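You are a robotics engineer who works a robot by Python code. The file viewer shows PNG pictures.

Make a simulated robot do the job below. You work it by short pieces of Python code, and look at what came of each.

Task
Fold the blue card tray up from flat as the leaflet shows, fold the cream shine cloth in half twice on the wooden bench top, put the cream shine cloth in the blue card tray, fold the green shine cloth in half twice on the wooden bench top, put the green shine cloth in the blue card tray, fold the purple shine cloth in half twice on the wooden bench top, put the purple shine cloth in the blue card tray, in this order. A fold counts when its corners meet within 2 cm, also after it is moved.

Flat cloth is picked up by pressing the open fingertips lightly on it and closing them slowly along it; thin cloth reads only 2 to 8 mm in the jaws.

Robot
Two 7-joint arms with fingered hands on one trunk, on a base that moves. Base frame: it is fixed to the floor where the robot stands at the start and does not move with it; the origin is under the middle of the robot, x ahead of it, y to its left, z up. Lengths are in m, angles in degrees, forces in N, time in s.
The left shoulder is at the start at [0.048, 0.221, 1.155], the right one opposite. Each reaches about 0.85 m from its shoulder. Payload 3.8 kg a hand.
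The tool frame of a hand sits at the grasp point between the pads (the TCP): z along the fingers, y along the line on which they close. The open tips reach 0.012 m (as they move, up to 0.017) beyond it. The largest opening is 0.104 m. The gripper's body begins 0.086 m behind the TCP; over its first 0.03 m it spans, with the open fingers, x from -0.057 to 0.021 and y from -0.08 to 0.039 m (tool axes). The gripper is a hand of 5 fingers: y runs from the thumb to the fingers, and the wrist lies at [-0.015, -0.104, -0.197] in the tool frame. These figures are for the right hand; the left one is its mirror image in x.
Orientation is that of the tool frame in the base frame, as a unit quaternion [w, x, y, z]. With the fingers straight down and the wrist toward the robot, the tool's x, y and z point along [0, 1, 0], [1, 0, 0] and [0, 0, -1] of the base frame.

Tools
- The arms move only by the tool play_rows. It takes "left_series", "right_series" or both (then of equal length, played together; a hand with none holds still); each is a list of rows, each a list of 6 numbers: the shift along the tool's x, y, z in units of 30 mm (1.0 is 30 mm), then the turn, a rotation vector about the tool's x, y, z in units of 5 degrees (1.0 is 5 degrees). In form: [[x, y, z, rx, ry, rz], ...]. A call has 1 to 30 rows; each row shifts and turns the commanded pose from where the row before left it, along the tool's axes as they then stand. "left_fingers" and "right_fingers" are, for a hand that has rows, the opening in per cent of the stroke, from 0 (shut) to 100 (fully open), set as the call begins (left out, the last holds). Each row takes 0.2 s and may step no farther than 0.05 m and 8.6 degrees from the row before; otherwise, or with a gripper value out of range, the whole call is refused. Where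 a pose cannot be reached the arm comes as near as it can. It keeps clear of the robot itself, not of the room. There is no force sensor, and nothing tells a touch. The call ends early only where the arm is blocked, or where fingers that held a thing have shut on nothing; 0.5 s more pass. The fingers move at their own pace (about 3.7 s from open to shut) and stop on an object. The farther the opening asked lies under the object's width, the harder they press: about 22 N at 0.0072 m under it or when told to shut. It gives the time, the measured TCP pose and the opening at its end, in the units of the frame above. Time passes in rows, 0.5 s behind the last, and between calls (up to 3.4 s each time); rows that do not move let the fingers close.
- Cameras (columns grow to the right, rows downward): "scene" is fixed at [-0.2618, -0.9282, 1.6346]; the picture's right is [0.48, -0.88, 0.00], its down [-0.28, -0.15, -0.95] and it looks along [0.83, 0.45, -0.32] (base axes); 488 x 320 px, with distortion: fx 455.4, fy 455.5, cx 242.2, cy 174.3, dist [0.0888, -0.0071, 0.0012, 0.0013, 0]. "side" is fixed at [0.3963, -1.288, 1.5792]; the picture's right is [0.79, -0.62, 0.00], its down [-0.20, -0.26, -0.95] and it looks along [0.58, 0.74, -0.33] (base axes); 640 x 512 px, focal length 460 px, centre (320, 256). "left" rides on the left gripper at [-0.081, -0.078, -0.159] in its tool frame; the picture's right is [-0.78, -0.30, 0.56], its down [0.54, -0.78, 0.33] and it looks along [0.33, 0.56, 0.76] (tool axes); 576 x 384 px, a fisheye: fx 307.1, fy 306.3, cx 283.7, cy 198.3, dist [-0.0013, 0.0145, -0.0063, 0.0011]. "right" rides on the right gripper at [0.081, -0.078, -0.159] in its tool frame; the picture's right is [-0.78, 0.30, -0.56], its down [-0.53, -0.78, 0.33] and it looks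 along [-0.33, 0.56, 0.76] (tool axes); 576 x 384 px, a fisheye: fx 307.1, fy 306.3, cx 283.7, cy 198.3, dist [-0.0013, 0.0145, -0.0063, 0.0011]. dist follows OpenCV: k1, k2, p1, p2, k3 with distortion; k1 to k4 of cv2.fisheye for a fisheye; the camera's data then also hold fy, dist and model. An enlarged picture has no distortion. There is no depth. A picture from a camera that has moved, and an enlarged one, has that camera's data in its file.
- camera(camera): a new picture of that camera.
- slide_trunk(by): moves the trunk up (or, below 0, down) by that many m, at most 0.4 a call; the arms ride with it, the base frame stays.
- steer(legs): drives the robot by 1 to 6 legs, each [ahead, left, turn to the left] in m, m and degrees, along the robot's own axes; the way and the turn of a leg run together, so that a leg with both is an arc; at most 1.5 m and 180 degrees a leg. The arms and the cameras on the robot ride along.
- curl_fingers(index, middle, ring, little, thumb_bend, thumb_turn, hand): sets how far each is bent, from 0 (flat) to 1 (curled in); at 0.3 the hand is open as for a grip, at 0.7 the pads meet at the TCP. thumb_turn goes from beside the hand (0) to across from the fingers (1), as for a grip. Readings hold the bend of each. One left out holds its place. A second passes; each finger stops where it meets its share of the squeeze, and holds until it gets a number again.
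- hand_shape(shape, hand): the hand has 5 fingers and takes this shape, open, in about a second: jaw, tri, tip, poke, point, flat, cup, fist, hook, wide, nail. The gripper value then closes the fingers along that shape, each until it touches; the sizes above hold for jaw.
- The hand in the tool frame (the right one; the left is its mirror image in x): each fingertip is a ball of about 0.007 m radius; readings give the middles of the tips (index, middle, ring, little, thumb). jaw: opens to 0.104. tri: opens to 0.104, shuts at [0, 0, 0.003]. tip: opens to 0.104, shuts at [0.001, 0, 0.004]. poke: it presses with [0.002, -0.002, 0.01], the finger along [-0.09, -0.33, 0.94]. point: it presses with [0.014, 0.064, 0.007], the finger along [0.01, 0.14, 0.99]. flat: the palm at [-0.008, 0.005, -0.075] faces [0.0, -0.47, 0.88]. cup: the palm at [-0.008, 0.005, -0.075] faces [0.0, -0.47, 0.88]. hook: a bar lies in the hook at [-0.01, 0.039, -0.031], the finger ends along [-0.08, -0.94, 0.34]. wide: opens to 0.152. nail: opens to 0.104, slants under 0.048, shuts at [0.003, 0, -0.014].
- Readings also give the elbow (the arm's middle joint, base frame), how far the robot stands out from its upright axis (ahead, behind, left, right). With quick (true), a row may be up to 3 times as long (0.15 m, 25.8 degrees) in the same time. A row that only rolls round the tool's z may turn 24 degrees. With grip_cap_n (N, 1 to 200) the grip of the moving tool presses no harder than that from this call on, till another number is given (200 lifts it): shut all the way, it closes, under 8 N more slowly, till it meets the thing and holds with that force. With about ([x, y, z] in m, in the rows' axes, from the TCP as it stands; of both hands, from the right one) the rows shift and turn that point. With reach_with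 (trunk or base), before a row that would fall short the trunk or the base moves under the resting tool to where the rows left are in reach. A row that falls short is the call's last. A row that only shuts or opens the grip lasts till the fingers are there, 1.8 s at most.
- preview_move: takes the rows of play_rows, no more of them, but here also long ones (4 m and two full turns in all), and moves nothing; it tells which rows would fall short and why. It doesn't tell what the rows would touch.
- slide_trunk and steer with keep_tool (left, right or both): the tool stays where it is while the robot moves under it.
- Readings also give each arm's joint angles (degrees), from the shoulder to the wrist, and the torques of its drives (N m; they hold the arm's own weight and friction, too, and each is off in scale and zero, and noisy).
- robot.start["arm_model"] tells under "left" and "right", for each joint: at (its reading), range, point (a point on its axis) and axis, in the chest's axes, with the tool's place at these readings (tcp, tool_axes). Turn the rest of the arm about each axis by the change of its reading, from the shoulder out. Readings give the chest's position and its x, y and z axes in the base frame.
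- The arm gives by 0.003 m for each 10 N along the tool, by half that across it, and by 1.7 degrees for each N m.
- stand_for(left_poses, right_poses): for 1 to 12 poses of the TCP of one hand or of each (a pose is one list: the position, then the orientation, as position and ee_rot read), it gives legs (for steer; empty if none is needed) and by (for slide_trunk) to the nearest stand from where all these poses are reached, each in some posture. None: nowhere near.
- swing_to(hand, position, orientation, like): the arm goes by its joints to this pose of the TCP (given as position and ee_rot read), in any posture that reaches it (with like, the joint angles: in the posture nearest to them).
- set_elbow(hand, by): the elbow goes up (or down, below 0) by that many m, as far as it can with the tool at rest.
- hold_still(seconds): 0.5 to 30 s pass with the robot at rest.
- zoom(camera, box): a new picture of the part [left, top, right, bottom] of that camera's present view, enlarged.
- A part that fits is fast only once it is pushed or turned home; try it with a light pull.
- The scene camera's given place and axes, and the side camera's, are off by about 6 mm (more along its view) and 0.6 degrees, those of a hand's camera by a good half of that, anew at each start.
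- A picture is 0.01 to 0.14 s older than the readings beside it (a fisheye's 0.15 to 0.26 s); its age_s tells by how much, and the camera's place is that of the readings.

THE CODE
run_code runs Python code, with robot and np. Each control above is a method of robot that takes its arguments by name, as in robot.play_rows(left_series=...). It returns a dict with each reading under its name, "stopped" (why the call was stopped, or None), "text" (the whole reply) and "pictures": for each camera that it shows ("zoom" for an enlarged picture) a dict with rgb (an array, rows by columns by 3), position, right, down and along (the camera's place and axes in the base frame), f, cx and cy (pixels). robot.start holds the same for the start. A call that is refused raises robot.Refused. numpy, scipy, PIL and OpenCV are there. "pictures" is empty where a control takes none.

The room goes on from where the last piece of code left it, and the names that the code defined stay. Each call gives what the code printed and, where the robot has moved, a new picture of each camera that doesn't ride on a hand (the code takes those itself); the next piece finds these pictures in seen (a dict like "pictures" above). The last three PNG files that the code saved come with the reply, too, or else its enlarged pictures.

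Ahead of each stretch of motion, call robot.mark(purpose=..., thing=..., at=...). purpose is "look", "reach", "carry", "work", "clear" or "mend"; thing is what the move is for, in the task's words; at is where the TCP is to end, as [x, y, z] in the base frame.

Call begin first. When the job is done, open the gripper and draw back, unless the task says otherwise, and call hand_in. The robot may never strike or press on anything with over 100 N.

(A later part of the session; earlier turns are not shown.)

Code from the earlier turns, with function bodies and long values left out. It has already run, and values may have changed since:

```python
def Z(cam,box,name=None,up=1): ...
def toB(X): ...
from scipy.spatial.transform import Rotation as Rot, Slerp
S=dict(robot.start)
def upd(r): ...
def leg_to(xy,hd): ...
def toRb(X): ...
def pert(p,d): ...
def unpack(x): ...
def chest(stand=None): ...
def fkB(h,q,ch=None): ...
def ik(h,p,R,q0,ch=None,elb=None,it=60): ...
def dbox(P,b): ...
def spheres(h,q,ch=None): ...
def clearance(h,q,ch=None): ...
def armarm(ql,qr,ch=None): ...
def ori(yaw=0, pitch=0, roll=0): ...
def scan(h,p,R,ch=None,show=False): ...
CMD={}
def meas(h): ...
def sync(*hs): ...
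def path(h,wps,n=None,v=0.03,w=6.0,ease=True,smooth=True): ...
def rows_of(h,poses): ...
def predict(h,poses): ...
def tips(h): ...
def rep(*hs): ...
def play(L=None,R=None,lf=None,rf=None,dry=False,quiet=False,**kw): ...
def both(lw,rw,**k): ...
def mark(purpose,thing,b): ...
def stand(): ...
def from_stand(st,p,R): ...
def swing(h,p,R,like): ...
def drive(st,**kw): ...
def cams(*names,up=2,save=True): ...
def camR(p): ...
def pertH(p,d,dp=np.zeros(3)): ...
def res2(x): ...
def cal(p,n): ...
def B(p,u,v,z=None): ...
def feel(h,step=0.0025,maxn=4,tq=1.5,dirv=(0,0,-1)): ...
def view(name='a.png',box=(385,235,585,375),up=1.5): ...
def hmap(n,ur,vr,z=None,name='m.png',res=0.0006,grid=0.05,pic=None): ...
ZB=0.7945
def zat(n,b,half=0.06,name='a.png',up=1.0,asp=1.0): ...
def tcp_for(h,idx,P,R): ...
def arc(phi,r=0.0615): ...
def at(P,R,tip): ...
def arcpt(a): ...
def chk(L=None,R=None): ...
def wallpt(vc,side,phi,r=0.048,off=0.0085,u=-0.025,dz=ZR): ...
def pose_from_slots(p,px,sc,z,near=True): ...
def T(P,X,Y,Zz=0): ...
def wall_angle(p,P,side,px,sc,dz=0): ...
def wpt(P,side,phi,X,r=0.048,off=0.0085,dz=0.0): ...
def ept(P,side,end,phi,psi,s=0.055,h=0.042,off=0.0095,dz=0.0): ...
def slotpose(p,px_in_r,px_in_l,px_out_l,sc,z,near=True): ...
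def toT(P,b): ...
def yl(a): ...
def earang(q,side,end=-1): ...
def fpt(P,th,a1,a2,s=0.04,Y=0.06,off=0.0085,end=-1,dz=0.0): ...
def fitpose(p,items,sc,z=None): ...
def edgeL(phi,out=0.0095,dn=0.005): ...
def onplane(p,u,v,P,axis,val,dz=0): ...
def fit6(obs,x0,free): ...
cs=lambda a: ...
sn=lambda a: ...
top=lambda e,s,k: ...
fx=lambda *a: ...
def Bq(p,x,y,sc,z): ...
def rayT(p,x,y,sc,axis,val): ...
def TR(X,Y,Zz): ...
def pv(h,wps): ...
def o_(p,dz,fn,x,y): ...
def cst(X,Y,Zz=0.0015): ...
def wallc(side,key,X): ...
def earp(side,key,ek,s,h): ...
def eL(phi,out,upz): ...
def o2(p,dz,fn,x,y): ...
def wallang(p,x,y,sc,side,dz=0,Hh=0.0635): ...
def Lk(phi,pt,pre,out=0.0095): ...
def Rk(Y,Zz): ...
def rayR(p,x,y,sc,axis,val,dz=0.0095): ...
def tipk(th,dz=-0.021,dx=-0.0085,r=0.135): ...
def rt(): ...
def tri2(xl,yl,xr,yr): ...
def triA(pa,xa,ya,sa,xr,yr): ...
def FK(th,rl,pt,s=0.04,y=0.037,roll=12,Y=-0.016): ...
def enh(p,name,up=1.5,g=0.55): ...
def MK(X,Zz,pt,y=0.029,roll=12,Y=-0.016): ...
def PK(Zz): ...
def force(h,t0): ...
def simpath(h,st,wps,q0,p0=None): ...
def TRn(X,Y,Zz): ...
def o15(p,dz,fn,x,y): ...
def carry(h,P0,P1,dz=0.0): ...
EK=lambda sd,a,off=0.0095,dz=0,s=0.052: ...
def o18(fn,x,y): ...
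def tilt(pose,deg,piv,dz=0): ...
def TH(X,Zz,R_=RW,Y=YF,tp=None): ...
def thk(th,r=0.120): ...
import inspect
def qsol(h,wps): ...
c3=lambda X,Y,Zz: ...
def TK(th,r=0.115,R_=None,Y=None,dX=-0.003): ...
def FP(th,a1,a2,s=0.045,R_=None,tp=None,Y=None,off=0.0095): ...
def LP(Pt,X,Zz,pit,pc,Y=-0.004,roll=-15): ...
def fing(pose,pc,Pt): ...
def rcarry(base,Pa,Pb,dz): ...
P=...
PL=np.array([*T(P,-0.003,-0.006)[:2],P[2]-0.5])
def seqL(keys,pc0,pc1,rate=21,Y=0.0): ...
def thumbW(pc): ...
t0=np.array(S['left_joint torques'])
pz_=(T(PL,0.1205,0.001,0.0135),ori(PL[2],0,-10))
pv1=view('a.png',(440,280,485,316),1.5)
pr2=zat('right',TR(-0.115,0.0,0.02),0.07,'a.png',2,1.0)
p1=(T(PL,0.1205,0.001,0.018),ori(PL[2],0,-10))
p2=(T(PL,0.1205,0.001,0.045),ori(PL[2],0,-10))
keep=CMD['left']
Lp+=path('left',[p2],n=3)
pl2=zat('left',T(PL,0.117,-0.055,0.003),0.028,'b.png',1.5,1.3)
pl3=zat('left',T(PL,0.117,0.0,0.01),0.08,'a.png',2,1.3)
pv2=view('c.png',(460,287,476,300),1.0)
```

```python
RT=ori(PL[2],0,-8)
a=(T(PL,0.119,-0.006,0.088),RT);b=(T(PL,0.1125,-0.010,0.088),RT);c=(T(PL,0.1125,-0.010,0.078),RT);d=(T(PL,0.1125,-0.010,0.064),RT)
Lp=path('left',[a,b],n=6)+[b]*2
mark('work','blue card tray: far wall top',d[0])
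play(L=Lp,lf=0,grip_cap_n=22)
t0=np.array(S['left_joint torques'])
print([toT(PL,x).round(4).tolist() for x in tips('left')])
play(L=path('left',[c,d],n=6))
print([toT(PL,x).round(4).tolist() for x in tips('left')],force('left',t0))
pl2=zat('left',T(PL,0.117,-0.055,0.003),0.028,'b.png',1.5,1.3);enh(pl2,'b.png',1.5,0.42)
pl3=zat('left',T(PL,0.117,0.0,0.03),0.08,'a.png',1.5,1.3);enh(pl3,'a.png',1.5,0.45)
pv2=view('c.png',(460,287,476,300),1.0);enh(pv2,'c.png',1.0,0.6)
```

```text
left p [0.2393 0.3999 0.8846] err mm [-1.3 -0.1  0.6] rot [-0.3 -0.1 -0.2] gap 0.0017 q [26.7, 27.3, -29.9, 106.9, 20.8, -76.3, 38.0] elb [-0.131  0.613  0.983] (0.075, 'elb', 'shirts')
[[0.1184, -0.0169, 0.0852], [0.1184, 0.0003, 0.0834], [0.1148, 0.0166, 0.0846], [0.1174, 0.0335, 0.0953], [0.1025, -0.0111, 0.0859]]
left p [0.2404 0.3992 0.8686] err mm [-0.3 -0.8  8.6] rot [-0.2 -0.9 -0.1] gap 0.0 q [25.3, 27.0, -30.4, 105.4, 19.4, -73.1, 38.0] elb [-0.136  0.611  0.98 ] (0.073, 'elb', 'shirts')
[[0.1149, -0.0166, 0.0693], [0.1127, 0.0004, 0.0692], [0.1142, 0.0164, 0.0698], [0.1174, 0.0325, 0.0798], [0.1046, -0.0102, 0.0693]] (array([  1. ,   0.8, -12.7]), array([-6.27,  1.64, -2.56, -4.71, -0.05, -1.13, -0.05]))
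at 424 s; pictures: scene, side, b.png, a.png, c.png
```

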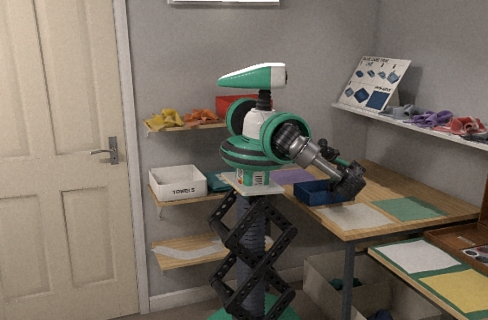

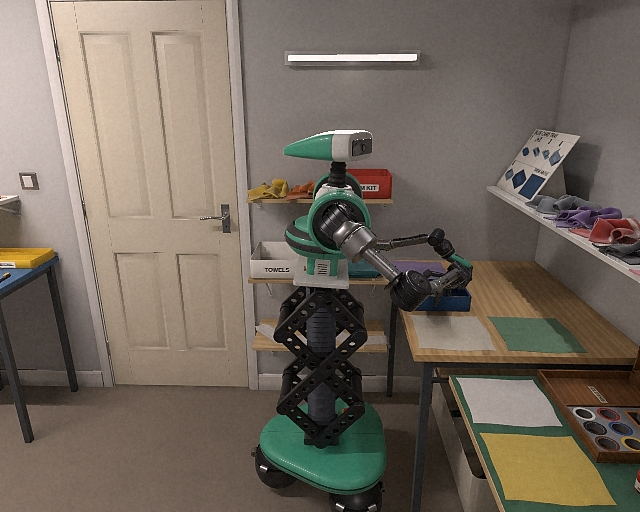

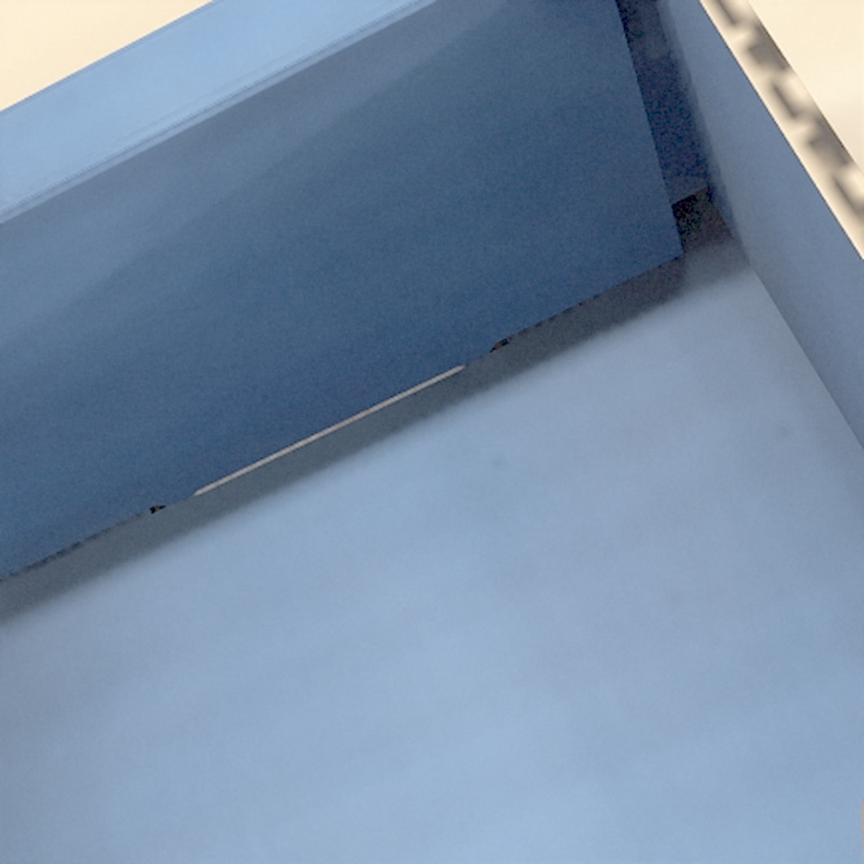

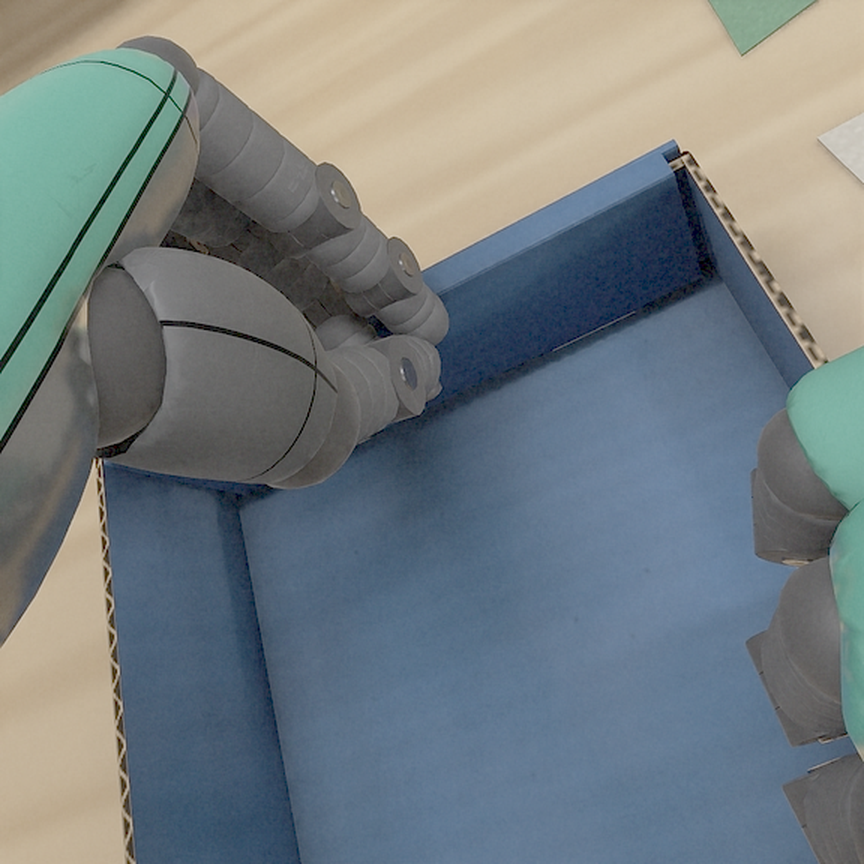

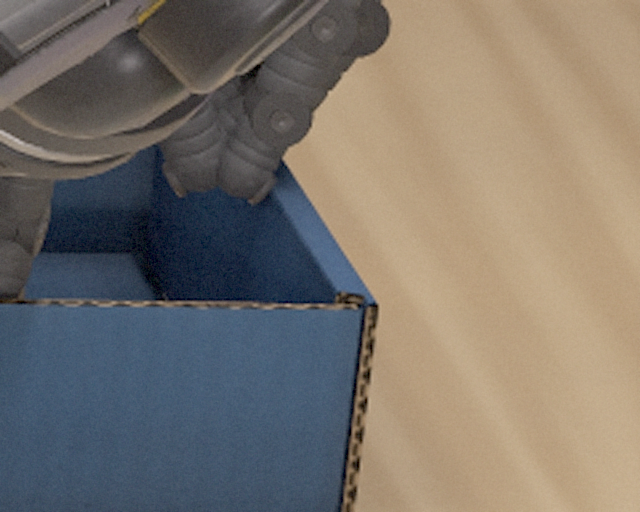

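```python
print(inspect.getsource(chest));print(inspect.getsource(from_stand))
print(robot.start['arm_model']['left']['range'],robot.start['arm_model']['right']['range'])
print(S['trunk travel left (down, up)'],toB(S['chest position']),S['stands out'])
ql=np.array(S['left_joint angles']);qr=np.array(S['right_joint angles'])
zc=0.808
for st in [(-0.287,0.268,1),(-0.33,0.24,0),(-0.37,0.24,0),(-0.37,0.20,0)]:
    print('stand',st)
    LW=[((0.25,0.262,zc+0.06),ori(0,2,-8)),((0.245,0.262,zc),ori(0,2,-8)),((0.145,0.262,zc+0.085),ori(0,12,-8)),((0.06,0.262,zc+0.01),ori(0,22,-8)),
        ((0.08,0.15,zc+0.08),ori(-60,5,-8)),((0.08,0.055,zc),ori(-90,2,-8)),((0.08,0.155,zc+0.085),ori(-90,12,-8)),((0.08,0.24,zc+0.01),ori(-90,22,-8)),((0.05,0.25,zc),ori(-45,2,-8)),((0.3,0.4,zc+0.2),ori(-20,20,-8)),((0.49,0.45,zc+0.13),ori(0,25,-8)),((0.40,0.45,zc+0.02),ori(0,20,-8))]
    RW_=[((0.2,0.1,zc+0.08),ori(30,2,8)),((0.245,0.045,zc),ori(0,2,8)),((0.145,0.045,zc+0.085),ori(0,12,8)),((0.06,0.045,zc+0.01),ori(0,22,8))]
    a=simpath('left',st,[(np.array(p),R_) for p,R_ in LW],ql);b=simpath('right',st,[(np.array(p),R_) for p,R_ in RW_],qr)
    for x in a: print('  L',x[0].round(0),x[1:])
    for x in b: print('  R',x[0].round(0),x[1:])
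    print('  aa',[armarm(a[i][0],b[i][0],chest((*st,0.061))) for i in (1,2,3)])
```

```text
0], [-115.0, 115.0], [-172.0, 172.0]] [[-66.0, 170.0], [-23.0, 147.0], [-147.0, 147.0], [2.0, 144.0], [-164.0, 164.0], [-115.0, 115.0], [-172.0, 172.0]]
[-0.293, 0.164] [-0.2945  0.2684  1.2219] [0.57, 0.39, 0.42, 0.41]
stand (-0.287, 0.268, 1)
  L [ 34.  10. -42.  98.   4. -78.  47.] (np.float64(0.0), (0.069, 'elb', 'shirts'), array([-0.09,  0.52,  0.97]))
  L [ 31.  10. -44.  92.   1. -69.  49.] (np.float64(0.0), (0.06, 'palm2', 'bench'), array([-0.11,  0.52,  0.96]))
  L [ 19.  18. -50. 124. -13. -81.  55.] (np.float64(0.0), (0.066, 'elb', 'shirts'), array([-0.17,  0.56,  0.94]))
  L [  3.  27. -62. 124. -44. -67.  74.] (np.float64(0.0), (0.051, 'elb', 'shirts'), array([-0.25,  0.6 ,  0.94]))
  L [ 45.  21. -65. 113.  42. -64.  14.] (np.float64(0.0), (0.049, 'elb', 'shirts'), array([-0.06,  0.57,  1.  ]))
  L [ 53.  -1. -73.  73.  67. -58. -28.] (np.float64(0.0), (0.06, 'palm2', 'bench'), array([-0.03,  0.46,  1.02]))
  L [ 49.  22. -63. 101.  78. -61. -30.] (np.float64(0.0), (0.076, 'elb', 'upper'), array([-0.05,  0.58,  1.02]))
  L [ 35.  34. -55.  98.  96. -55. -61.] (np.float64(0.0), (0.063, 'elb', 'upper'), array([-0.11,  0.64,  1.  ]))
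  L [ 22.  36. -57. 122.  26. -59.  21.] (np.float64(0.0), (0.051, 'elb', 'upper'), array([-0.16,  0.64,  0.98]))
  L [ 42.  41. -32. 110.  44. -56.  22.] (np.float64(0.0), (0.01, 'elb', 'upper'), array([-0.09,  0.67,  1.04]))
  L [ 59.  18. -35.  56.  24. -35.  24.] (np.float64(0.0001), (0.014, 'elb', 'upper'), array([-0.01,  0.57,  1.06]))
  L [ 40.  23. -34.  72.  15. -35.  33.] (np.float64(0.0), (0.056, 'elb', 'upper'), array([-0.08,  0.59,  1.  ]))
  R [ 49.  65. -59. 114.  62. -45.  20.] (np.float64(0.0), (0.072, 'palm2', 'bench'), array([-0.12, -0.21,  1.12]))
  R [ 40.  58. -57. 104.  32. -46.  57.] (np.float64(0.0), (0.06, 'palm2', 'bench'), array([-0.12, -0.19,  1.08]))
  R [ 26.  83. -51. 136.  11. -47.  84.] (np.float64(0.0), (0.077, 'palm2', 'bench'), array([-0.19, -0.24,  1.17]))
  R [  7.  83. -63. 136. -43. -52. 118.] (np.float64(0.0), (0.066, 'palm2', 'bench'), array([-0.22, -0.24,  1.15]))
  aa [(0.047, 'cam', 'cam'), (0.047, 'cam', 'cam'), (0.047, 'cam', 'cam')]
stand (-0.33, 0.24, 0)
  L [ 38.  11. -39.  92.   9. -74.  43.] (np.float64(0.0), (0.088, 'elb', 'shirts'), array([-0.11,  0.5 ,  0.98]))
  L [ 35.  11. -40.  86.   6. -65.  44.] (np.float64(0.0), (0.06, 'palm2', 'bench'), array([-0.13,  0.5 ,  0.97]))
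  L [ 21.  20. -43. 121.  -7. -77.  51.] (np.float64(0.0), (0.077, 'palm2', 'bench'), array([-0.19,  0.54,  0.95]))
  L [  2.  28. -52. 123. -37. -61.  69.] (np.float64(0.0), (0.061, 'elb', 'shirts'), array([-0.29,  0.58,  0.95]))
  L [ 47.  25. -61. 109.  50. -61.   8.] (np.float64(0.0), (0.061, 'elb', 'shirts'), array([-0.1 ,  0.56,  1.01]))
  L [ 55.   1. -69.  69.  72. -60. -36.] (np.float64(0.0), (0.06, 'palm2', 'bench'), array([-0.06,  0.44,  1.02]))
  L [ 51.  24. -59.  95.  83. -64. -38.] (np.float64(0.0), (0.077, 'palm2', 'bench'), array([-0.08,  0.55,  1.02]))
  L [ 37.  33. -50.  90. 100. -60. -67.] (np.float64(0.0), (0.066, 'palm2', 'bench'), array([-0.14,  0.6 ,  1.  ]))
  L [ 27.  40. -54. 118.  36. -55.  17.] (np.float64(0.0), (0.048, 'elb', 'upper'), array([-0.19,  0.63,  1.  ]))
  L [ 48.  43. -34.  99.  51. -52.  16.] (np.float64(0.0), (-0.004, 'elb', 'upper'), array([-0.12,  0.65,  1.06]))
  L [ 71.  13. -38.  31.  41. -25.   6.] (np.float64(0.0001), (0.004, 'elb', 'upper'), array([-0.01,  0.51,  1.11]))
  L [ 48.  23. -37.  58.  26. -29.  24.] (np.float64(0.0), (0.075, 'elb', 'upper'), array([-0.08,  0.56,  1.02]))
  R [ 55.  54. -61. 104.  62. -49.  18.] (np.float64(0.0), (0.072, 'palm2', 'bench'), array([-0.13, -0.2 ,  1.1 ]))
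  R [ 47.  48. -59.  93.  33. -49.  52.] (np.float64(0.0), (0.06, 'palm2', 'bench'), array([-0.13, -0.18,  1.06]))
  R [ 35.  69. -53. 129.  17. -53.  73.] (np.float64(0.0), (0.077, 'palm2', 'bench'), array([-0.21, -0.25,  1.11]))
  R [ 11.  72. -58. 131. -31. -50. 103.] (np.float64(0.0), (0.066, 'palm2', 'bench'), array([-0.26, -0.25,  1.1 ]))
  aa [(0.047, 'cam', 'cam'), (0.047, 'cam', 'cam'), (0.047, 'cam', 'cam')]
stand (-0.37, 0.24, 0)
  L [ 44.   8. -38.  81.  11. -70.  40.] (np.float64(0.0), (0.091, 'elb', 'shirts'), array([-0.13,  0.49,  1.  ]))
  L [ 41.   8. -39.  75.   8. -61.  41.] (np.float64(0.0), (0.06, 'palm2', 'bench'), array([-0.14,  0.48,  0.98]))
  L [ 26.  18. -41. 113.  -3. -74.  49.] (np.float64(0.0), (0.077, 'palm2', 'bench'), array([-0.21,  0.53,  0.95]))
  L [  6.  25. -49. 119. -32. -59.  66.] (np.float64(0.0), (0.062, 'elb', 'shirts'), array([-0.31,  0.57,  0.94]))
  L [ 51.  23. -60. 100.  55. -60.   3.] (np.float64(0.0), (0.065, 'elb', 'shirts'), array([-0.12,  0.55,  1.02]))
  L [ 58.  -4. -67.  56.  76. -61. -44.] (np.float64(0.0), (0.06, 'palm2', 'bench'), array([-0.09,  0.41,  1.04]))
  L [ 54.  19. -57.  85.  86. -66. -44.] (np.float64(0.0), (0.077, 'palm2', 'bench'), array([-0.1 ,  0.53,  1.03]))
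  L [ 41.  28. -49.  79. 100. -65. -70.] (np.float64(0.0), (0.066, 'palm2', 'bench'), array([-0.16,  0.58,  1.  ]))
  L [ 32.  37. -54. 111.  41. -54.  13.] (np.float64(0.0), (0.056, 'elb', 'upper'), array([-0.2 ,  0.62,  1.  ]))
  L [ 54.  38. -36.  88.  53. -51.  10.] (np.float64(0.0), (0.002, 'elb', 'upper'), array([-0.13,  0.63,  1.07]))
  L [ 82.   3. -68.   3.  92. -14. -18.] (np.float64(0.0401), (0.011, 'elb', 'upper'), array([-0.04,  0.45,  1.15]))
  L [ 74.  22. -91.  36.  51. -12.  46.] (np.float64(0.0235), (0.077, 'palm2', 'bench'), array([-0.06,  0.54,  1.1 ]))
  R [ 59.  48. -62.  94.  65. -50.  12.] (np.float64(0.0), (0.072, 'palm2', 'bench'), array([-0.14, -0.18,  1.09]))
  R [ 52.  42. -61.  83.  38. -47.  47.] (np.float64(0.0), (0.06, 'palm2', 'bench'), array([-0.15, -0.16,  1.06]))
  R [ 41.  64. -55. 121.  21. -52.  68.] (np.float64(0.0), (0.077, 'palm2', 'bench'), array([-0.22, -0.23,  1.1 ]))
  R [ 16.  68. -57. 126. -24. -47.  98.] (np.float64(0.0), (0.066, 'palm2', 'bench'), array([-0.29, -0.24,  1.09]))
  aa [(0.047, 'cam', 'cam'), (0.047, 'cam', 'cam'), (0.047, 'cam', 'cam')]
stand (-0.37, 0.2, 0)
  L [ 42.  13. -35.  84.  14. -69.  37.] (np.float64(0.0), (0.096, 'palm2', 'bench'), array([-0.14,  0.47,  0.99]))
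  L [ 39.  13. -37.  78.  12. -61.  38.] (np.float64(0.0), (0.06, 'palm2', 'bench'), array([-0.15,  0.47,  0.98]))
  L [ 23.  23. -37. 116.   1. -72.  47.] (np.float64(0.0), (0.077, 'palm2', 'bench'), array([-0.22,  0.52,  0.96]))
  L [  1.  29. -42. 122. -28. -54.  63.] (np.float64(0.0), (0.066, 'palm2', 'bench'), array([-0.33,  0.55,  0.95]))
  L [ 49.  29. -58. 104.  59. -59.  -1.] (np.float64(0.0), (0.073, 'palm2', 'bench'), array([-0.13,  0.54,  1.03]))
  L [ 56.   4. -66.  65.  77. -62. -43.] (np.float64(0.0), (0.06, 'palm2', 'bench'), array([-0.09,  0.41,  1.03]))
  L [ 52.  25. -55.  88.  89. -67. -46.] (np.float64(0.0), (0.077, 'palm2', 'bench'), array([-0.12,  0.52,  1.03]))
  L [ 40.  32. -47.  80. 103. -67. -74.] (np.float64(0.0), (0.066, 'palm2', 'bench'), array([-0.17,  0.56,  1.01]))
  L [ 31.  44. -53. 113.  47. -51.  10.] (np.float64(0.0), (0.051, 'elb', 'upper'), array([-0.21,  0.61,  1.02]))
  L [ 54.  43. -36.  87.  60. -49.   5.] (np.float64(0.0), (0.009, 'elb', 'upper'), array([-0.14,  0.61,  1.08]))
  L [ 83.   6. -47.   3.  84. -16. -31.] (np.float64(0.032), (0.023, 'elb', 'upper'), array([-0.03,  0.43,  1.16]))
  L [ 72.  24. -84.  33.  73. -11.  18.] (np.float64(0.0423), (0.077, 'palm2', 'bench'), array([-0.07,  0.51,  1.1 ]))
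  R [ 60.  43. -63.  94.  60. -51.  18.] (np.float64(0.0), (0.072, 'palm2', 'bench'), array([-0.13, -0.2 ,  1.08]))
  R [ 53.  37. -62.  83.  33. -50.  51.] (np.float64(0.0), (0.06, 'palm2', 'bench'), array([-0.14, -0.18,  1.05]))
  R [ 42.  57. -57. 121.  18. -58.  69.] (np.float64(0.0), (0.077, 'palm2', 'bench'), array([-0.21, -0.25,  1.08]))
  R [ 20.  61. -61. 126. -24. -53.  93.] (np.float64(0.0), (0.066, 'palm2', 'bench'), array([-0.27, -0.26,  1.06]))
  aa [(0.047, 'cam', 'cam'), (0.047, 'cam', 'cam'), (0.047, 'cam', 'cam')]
at 424 s; pictures: none, as the robot has not moved
```

```python
def pvs(h,wps,st):
    return pv(h,[from_stand(w,st) for w in wps])
try:
    for st in [(-0.31,0.20,0),(-0.33,0.20,0),(-0.35,0.20,0)]:
        for pit in (10,25):
            LW=[((0.25,0.40,zc+0.13),ori(0,2,-8)),((0.25,0.30,zc+0.13),ori(0,2,-8)),((0.145,0.30,zc+0.12),ori(0,12,-8)),((0.055,0.262,zc+0.01),ori(0,pit,-8))]
            RW_=[((0.12,0.28,zc+0.1),ori(90,8,0)),((0.245,0.045,zc+0.02),ori(0,2,8)),((0.145,0.045,zc+0.085),ori(0,12,8)),((0.055,0.045,zc+0.01),ori(0,pit,8))]
            t=robot.preview_move(left_series=rows_of('left',[from_stand((np.array(p),R_),st) for p,R_ in LW]),right_series=rows_of('right',[from_stand((np.array(p),R_),st) for p,R_ in RW_]))['text']
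            print(st,pit,t[:300].replace('\n',' | '))
except Exception as e: print(repr(e))
```

```text
TypeError("from_stand() missing 1 required positional argument: 'R'")
at 424 s; pictures: none, as the robot has not moved
```

```python
for st in [(-0.31,0.20,0),(-0.34,0.20,0)]:
    for pit in (10,25):
        LW=[((0.25,0.40,zc+0.13),ori(0,2,-8)),((0.25,0.30,zc+0.13),ori(0,2,-8)),((0.145,0.30,zc+0.12),ori(0,12,-8)),((0.055,0.262,zc+0.01),ori(0,pit,-8))]
        RW_=[((0.12,0.20,zc+0.1),ori(80,8,0)),((0.245,0.045,zc+0.02),ori(0,2,8)),((0.145,0.045,zc+0.085),ori(0,12,8)),((0.055,0.045,zc+0.01),ori(0,pit,8))]
        t=robot.preview_move(left_series=rows_of('left',[from_stand(st,p,R_) for p,R_ in LW]),right_series=rows_of('right',[from_stand(st,p,R_) for p,R_ in RW_]))['text']
        print(st,pit,t[:300].replace('\n',' | '))
```

```text
(-0.31, 0.2, 0) 10 every row is in reach | left fingertips at the last pose, as now bent (base frame): [[1.726, -0.264, 0.816], [1.735, -0.249, 0.815], [1.747, -0.238, 0.816], [1.758, -0.226, 0.826], [1.723, -0.252, 0.814]] | right fingertips at the last pose, as now bent (base frame): [[1.598, -0.424, 0.817], [1.587, -0.
(-0.31, 0.2, 0) 25 every row is in reach | left fingertips at the last pose, as now bent (base frame): [[1.726, -0.265, 0.817], [1.735, -0.25, 0.815], [1.747, -0.238, 0.817], [1.757, -0.225, 0.827], [1.724, -0.253, 0.813]] | right fingertips at the last pose, as now bent (base frame): [[1.598, -0.424, 0.819], [1.587, -0.4
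(-0.34, 0.2, 0) 10 every row is in reach | left fingertips at the last pose, as now bent (base frame): [[1.749, -0.283, 0.816], [1.758, -0.268, 0.815], [1.77, -0.257, 0.816], [1.781, -0.245, 0.826], [1.746, -0.272, 0.814]] | right fingertips at the last pose, as now bent (base frame): [[1.621, -0.443, 0.817], [1.61, -0.45
(-0.34, 0.2, 0) 25 every row is in reach | left fingertips at the last pose, as now bent (base frame): [[1.75, -0.284, 0.817], [1.759, -0.269, 0.815], [1.77, -0.257, 0.817], [1.78, -0.244, 0.827], [1.747, -0.273, 0.813]] | right fingertips at the last pose, as now bent (base frame): [[1.621, -0.443, 0.819], [1.61, -0.455,
at 424 s; pictures: scene, side
```

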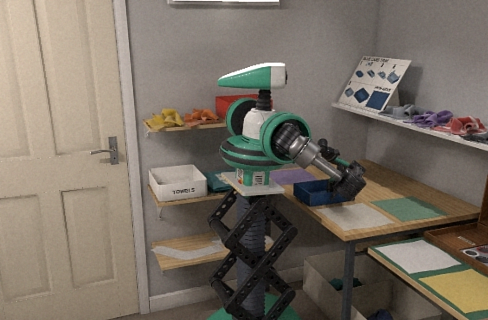

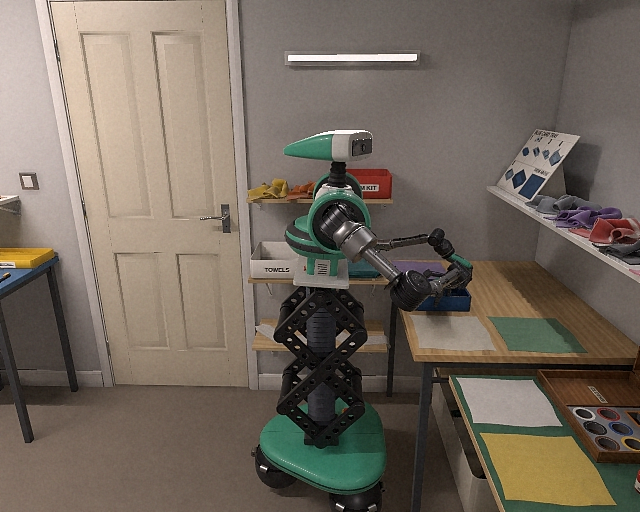

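```python
def keyed(h,keys,smooth=True):
    """keys: [(row,pose)], from CMD[h] at row 0; smooth (pchip) interpolation"""
    from scipy.interpolate import PchipInterpolator,CubicHermiteSpline
    t=np.array([0]+[k[0] for k in keys],float);Ps=np.array([CMD[h][0]]+[k[1][0] for k in keys],float)
    Rs=[CMD[h][1]]+[k[1][1] for k in keys];Rm=Rs[len(Rs)//2]
    rv=np.array([Rot.from_matrix(Rm.T@R_).as_rotvec() for R_ in Rs]);Y=np.c_[Ps,rv]
    n=int(t[-1]);tt=np.arange(1,n+1)
    if smooth and len(t)>2:
        d=PchipInterpolator(t,Y).derivative()(t);d[0]*=0.4;d[-1]*=0.2;V=CubicHermiteSpline(t,Y,d)(tt)
    elif smooth:
        d=np.array([Y[1]-Y[0]]*2)/t[1]*0.35;V=CubicHermiteSpline(t,Y,d)(tt)
    else: V=np.array([np.interp(tt,t,Y[:,j]) for j in range(6)]).T
    return [(v[:3],Rm@Rot.from_rotvec(v[3:]).as_matrix()) for v in V]
def steps(h,ps):
    q=[CMD[h]]+ps;return round(max(np.linalg.norm(a[0]-b[0]) for a,b in zip(q,q[1:])),4),round(max(np.degrees(Rot.from_matrix(a[1].T@b[1]).magnitude()) for a,b in zip(q,q[1:])),1)
A=lambda *x:np.array(x,float)
pr0,Rr0=CMD['right'];pr0=pr0+[0,0,0.003]
Rp=keyed('right',[(2,(pr0,Rr0)),(6,(pr0+[0,-0.002,0.048],Rr0)),(10,(pr0+[0.01,-0.08,0.065],ori(72,7,2))),(24,(A(0.225,0.06,0.885),ori(0,2,8)))])
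PT=np.array([0.415,0.445,3.0])
Lp=keyed('left',[(3,(T(PL,0.104,-0.008,0.084),ori(PL[2],0,-8))),(6,(T(PL,0.088,-0.006,0.080),ori(PL[2],0,-8))),(10,(T(PL,0.088,-0.004,0.046),ori(PL[2],6,-8))),(12,(T(PL,0.10,-0.004,0.044),ori(PL[2],10,-8))),(26,(T(PT,0.094,-0.004,0.044),ori(PT[2],25,-8)))])
print(steps('right',Rp),steps('left',Lp))
ok=chk(L=Lp,R=Rp)
print(pv('left',Lp[4::5]+[Lp[-1]]))
```

```text
(np.float64(0.026), np.float64(7.6)) (np.float64(0.0267), np.float64(2.1))
 chk left err 0.0151 (0.059, 'elb', 'shirts') [ 69.   1. -53.   7.  42.  -6.  17.] [0.015 0.475 1.111]
 chk right err 0.0001 (0.092, 'palm2', 'bench') [ 43.  62. -56. 113.  38. -56.  57.] [-0.135 -0.196  1.105]
 armarm (0.012, 'cam', 'palm2')
left hand would fall short: row 5, 6 (row 5: the arm is stretched; short by 0.005 m and 0.0 degrees; the last pose is in reach with the trunk moved by -0.1 m; with reach_with the robot looks for a place from which the rows are in reach) | left fingertips at the last pose, as now bent (base frame): [[2.125, -0.465, 0.839], [2.134, -0.45, 0.838], [2.145, -0.438, 0.839], [2.154, -0.425, 0.849], [2.123, -0.454, 0.835]]
at 424 s; pictures: scene, side
```

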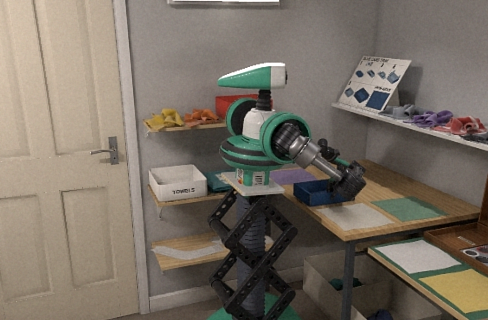

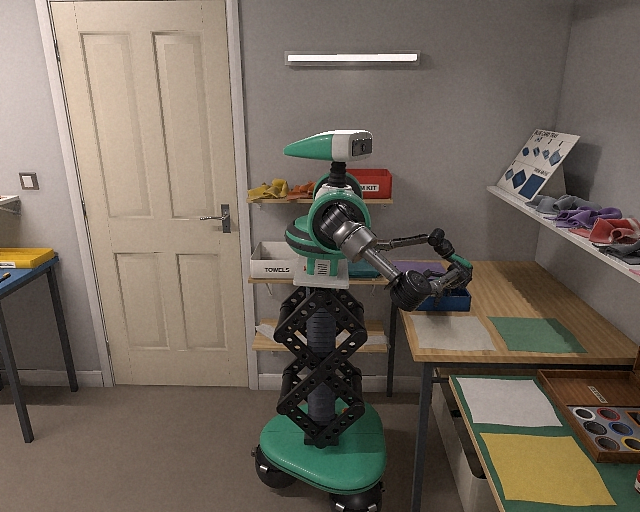

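```python
PT=np.array([0.405,0.445,3.0])
Lp=keyed('left',[(3,(T(PL,0.108,-0.006,0.088),ori(PL[2],-2,-14))),(7,(T(PL,0.090,-0.004,0.084),ori(PL[2],-2,-16))),(11,(T(PL,0.088,-0.004,0.048),ori(PL[2],6,-12))),(13,(T(PL,0.10,-0.004,0.045),ori(PL[2],11,-10))),(28,(T(PT,0.099,-0.004,0.045),ori(PT[2],35,-8)))])
ok=chk(L=Lp,R=Rp);t=pv('left',Lp[4::5]+[Lp[-1]]);print(t[:80])
if ok and t.startswith('every'):
    mark('carry','blue card tray',Lp[-1][0])
    play(L=Lp,R=Rp,rf=36)
pv1=view('a.png',(385,235,585,375),1.5)
hp=cams('left','right',up=1.5)
```

```text
chk left err 0.0062 (0.057, 'elb', 'shirts') [ 62.  -1.  -5.  11. -23.   4.  32.] [0.005 0.484 1.089]
 chk right err 0.0001 (0.092, 'palm2', 'bench') [ 43.  62. -56. 113.  38. -56.  57.] [-0.135 -0.196  1.105]
 armarm (0.042, 'cam', 'palm2')
left hand would fall short: row 6 (row 6: the arm is stretched; short by 0.005 m
at 424 s; pictures: scene, side, a.png, h.png
```

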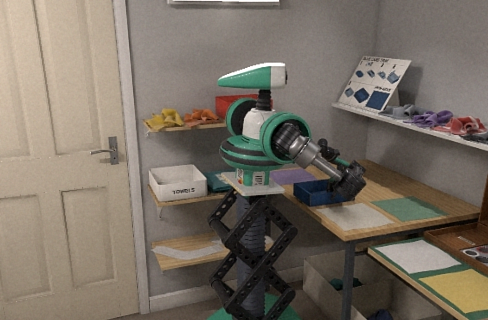

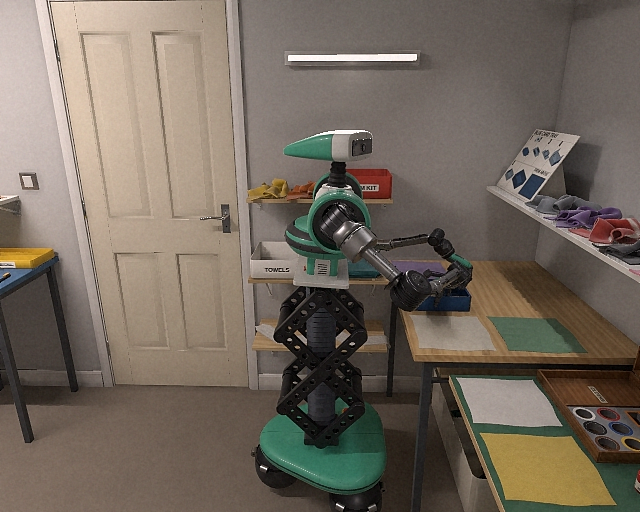

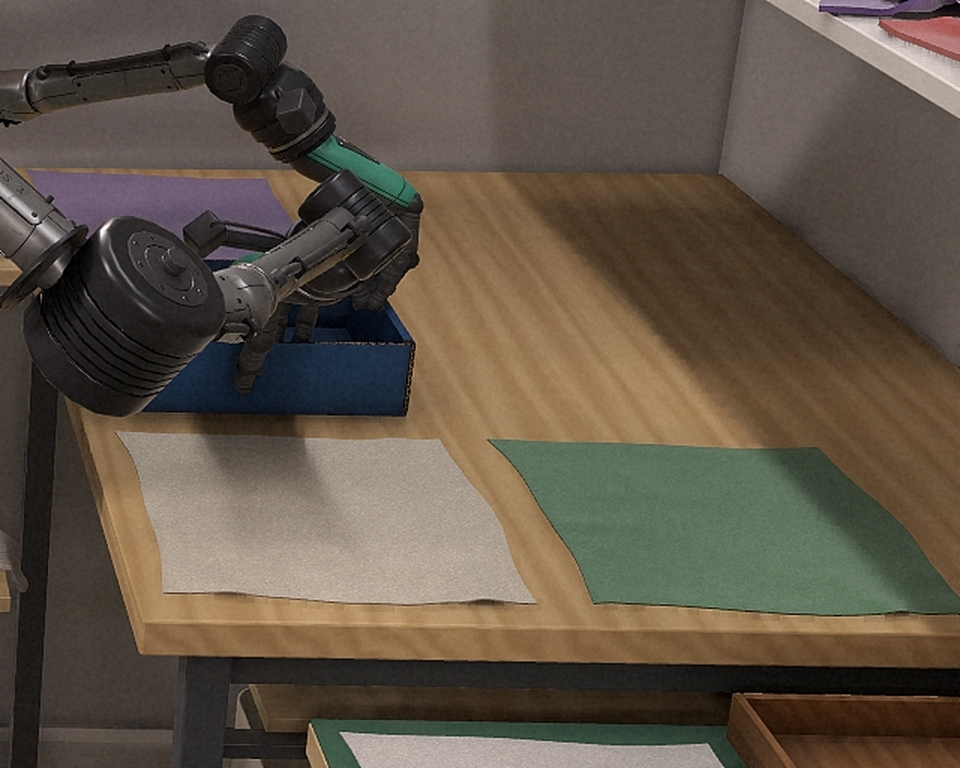

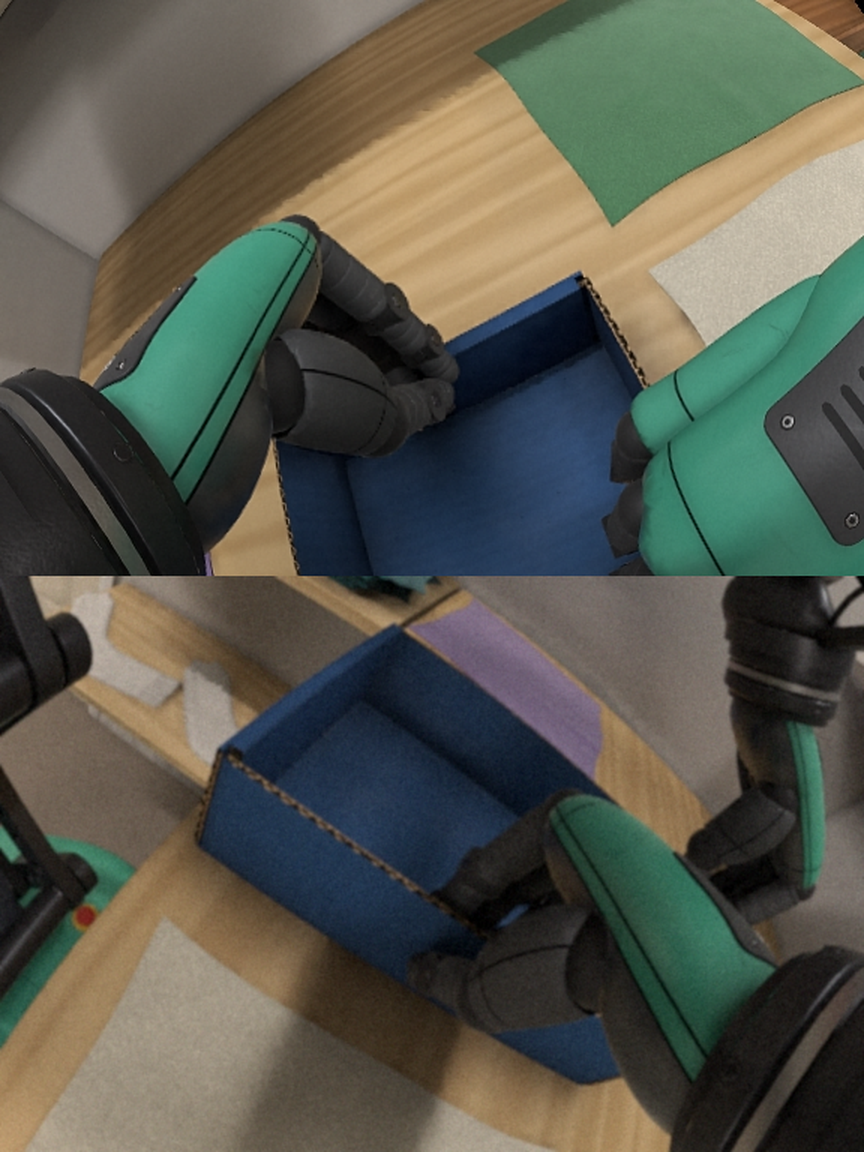

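```python
PT=np.array([0.390,0.450,4.0])
Lp=keyed('left',[(3,(T(PL,0.108,-0.006,0.088),ori(PL[2],-2,-14))),(7,(T(PL,0.090,-0.004,0.084),ori(PL[2],-2,-16))),(11,(T(PL,0.088,-0.004,0.048),ori(PL[2],6,-12))),(13,(T(PL,0.10,-0.004,0.046),ori(PL[2],11,-10))),(28,(T(PT,0.099,-0.004,0.048),ori(PT[2],34,-8)))])
ok=chk(L=Lp,R=Rp);t=pv('left',Lp[4::5]+[Lp[-1]]);print(t[:80])
if ok and t.startswith('every'):
    mark('carry','blue card tray',Lp[-1][0])
    play(L=Lp,R=Rp,rf=36)
    pv1=view('a.png',(385,235,585,375),1.5)
    hp=cams('left','right',up=1.5)
```

```text
chk left err 0.0001 (0.057, 'elb', 'shirts') [ 53.   5. -23.  30. -13.  -7.  42.] [-0.02   0.507  1.047]
 chk right err 0.0001 (0.092, 'palm2', 'bench') [ 43.  62. -56. 113.  38. -56.  57.] [-0.135 -0.196  1.105]
 armarm (0.042, 'cam', 'palm2')
every row is in reach | left fingertips at the last pose, as now bent (base fram
left p [0.4883 0.4521 0.845 ] err mm [-0.8 -0.8  1. ] rot [ 0.1 -0.3 -0.1] gap 0.0 q [51.0, 6.0, -23.5, 34.4, -11.0, -8.0, 40.5] elb [-0.024  0.512  1.039] (0.083, 'palm', 'bench')
right p [0.2236 0.0597 0.8855] err mm [-1.4 -0.3  0.5] rot [ 0.2 -0.2  0. ] gap 0.0373 q [42.7, 62.4, -55.8, 113.5, 38.2, -55.4, 57.4] elb [-0.136 -0.198  1.106] (0.137, 'palm2', 'bench')
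at 431 s; pictures: scene, side, a.png, h.png
```

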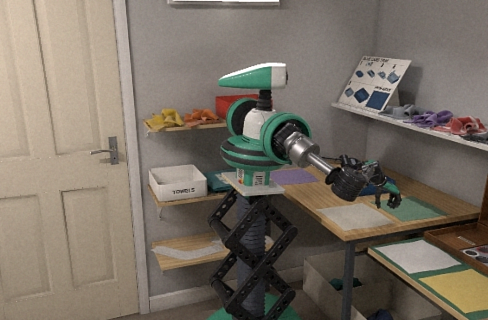

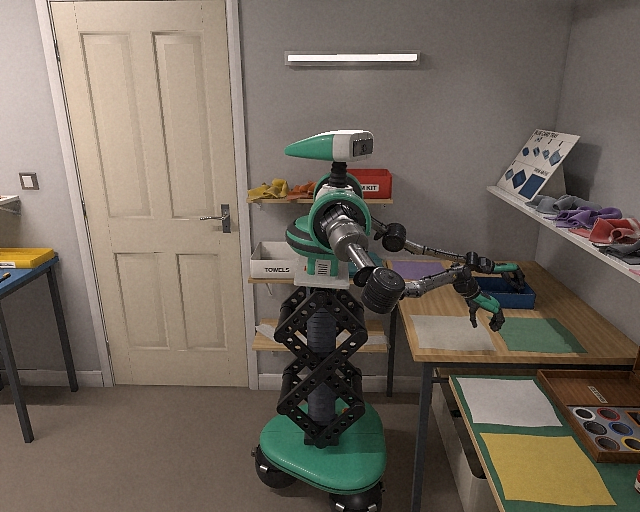

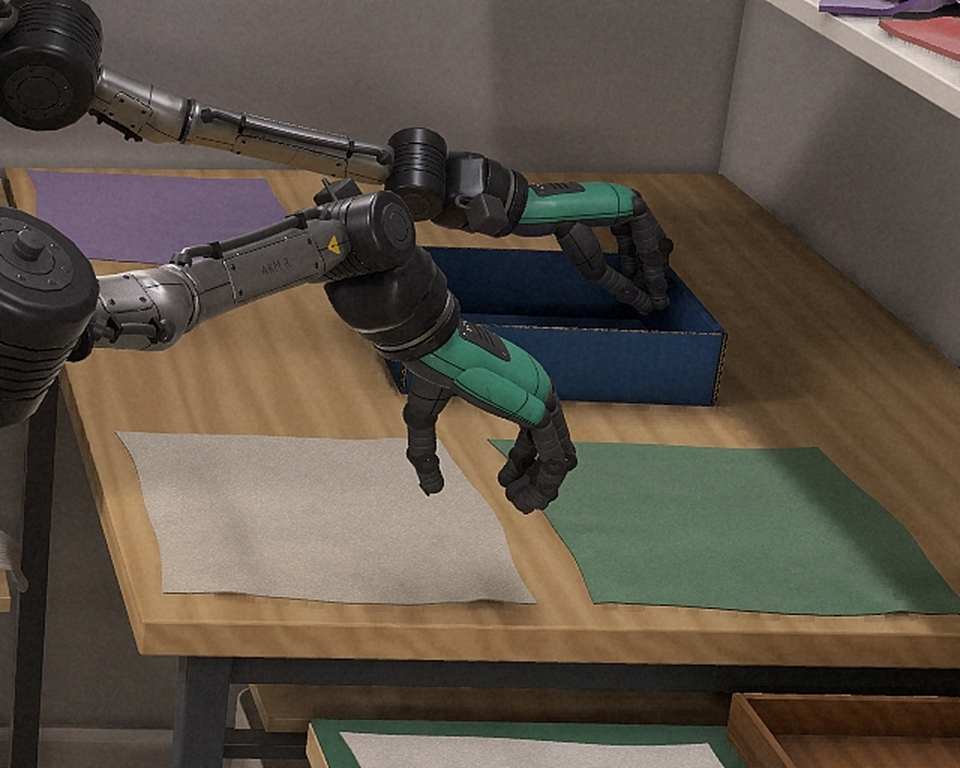

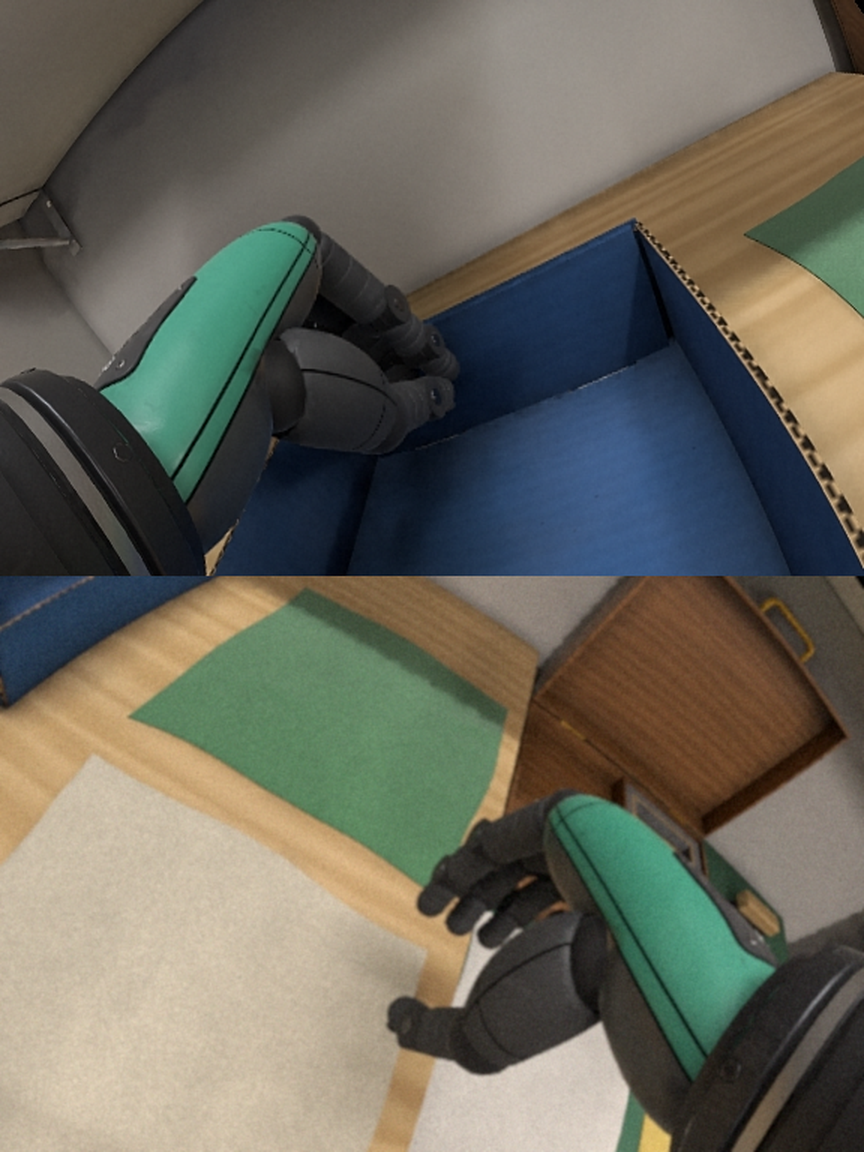

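```python
pl3=zat('left',T(PT,0.117,-0.01,0.01),0.075,'a.png',2,1.3);enh(pl3,'a.png',2,0.5)
pr=cal(hp['right'],'right')
print('BR',B(pr,426/1.5,(950-576)/1.5,ZB+0.003+0.0095),'BL',B(pr,93/1.5,(754-576)/1.5,ZB+0.0125),'green FL',B(pr,130/1.5,(717-576)/1.5,ZB+.0125))
for n,px in dict(FL=(117,432),FR=(163,592),BR=(537,603),gFL=(489,440),gFR=(594,602),pFL=(30,172),pBL=(267,178),trayFR=(714,405)).items(): print(n,B(pv1,px[0]/1.5,px[1]/1.5,ZB+0.003).round(4))
print(np.array(S['right_fingertips']).round(4))
hmap('side',(-0.03,0.62),(-0.02,0.93),name='m.png',res=0.0009,pic=Z('side',[380,235,600,375],'z.png',1))
```

```text
BR [0.266  0.0317 0.807 ] BL [0.2697 0.2774 0.807 ] green FL [0.3082 0.278  0.807 ]
FL [0.0212 0.2857 0.7975]
FR [0.0174 0.0388 0.7975]
BR [0.2691 0.0323 0.7975]
gFL [0.3111 0.2805 0.7975]
gFR [0.3083 0.0349 0.7975]
pFL [0.0179 0.9018 0.7975]
pBL [0.2637 0.8897 0.7975]
trayFR [0.5123 0.35   0.7975]
[[ 0.0058  0.0261  0.004 ]
 [-0.0099  0.0264  0.0047]
 [-0.0266  0.0267  0.0001]
 [-0.0423  0.0281 -0.0124]
 [-0.0004 -0.0276  0.003 ]]
at 434 s; pictures: a.png, z.png, m.png
```

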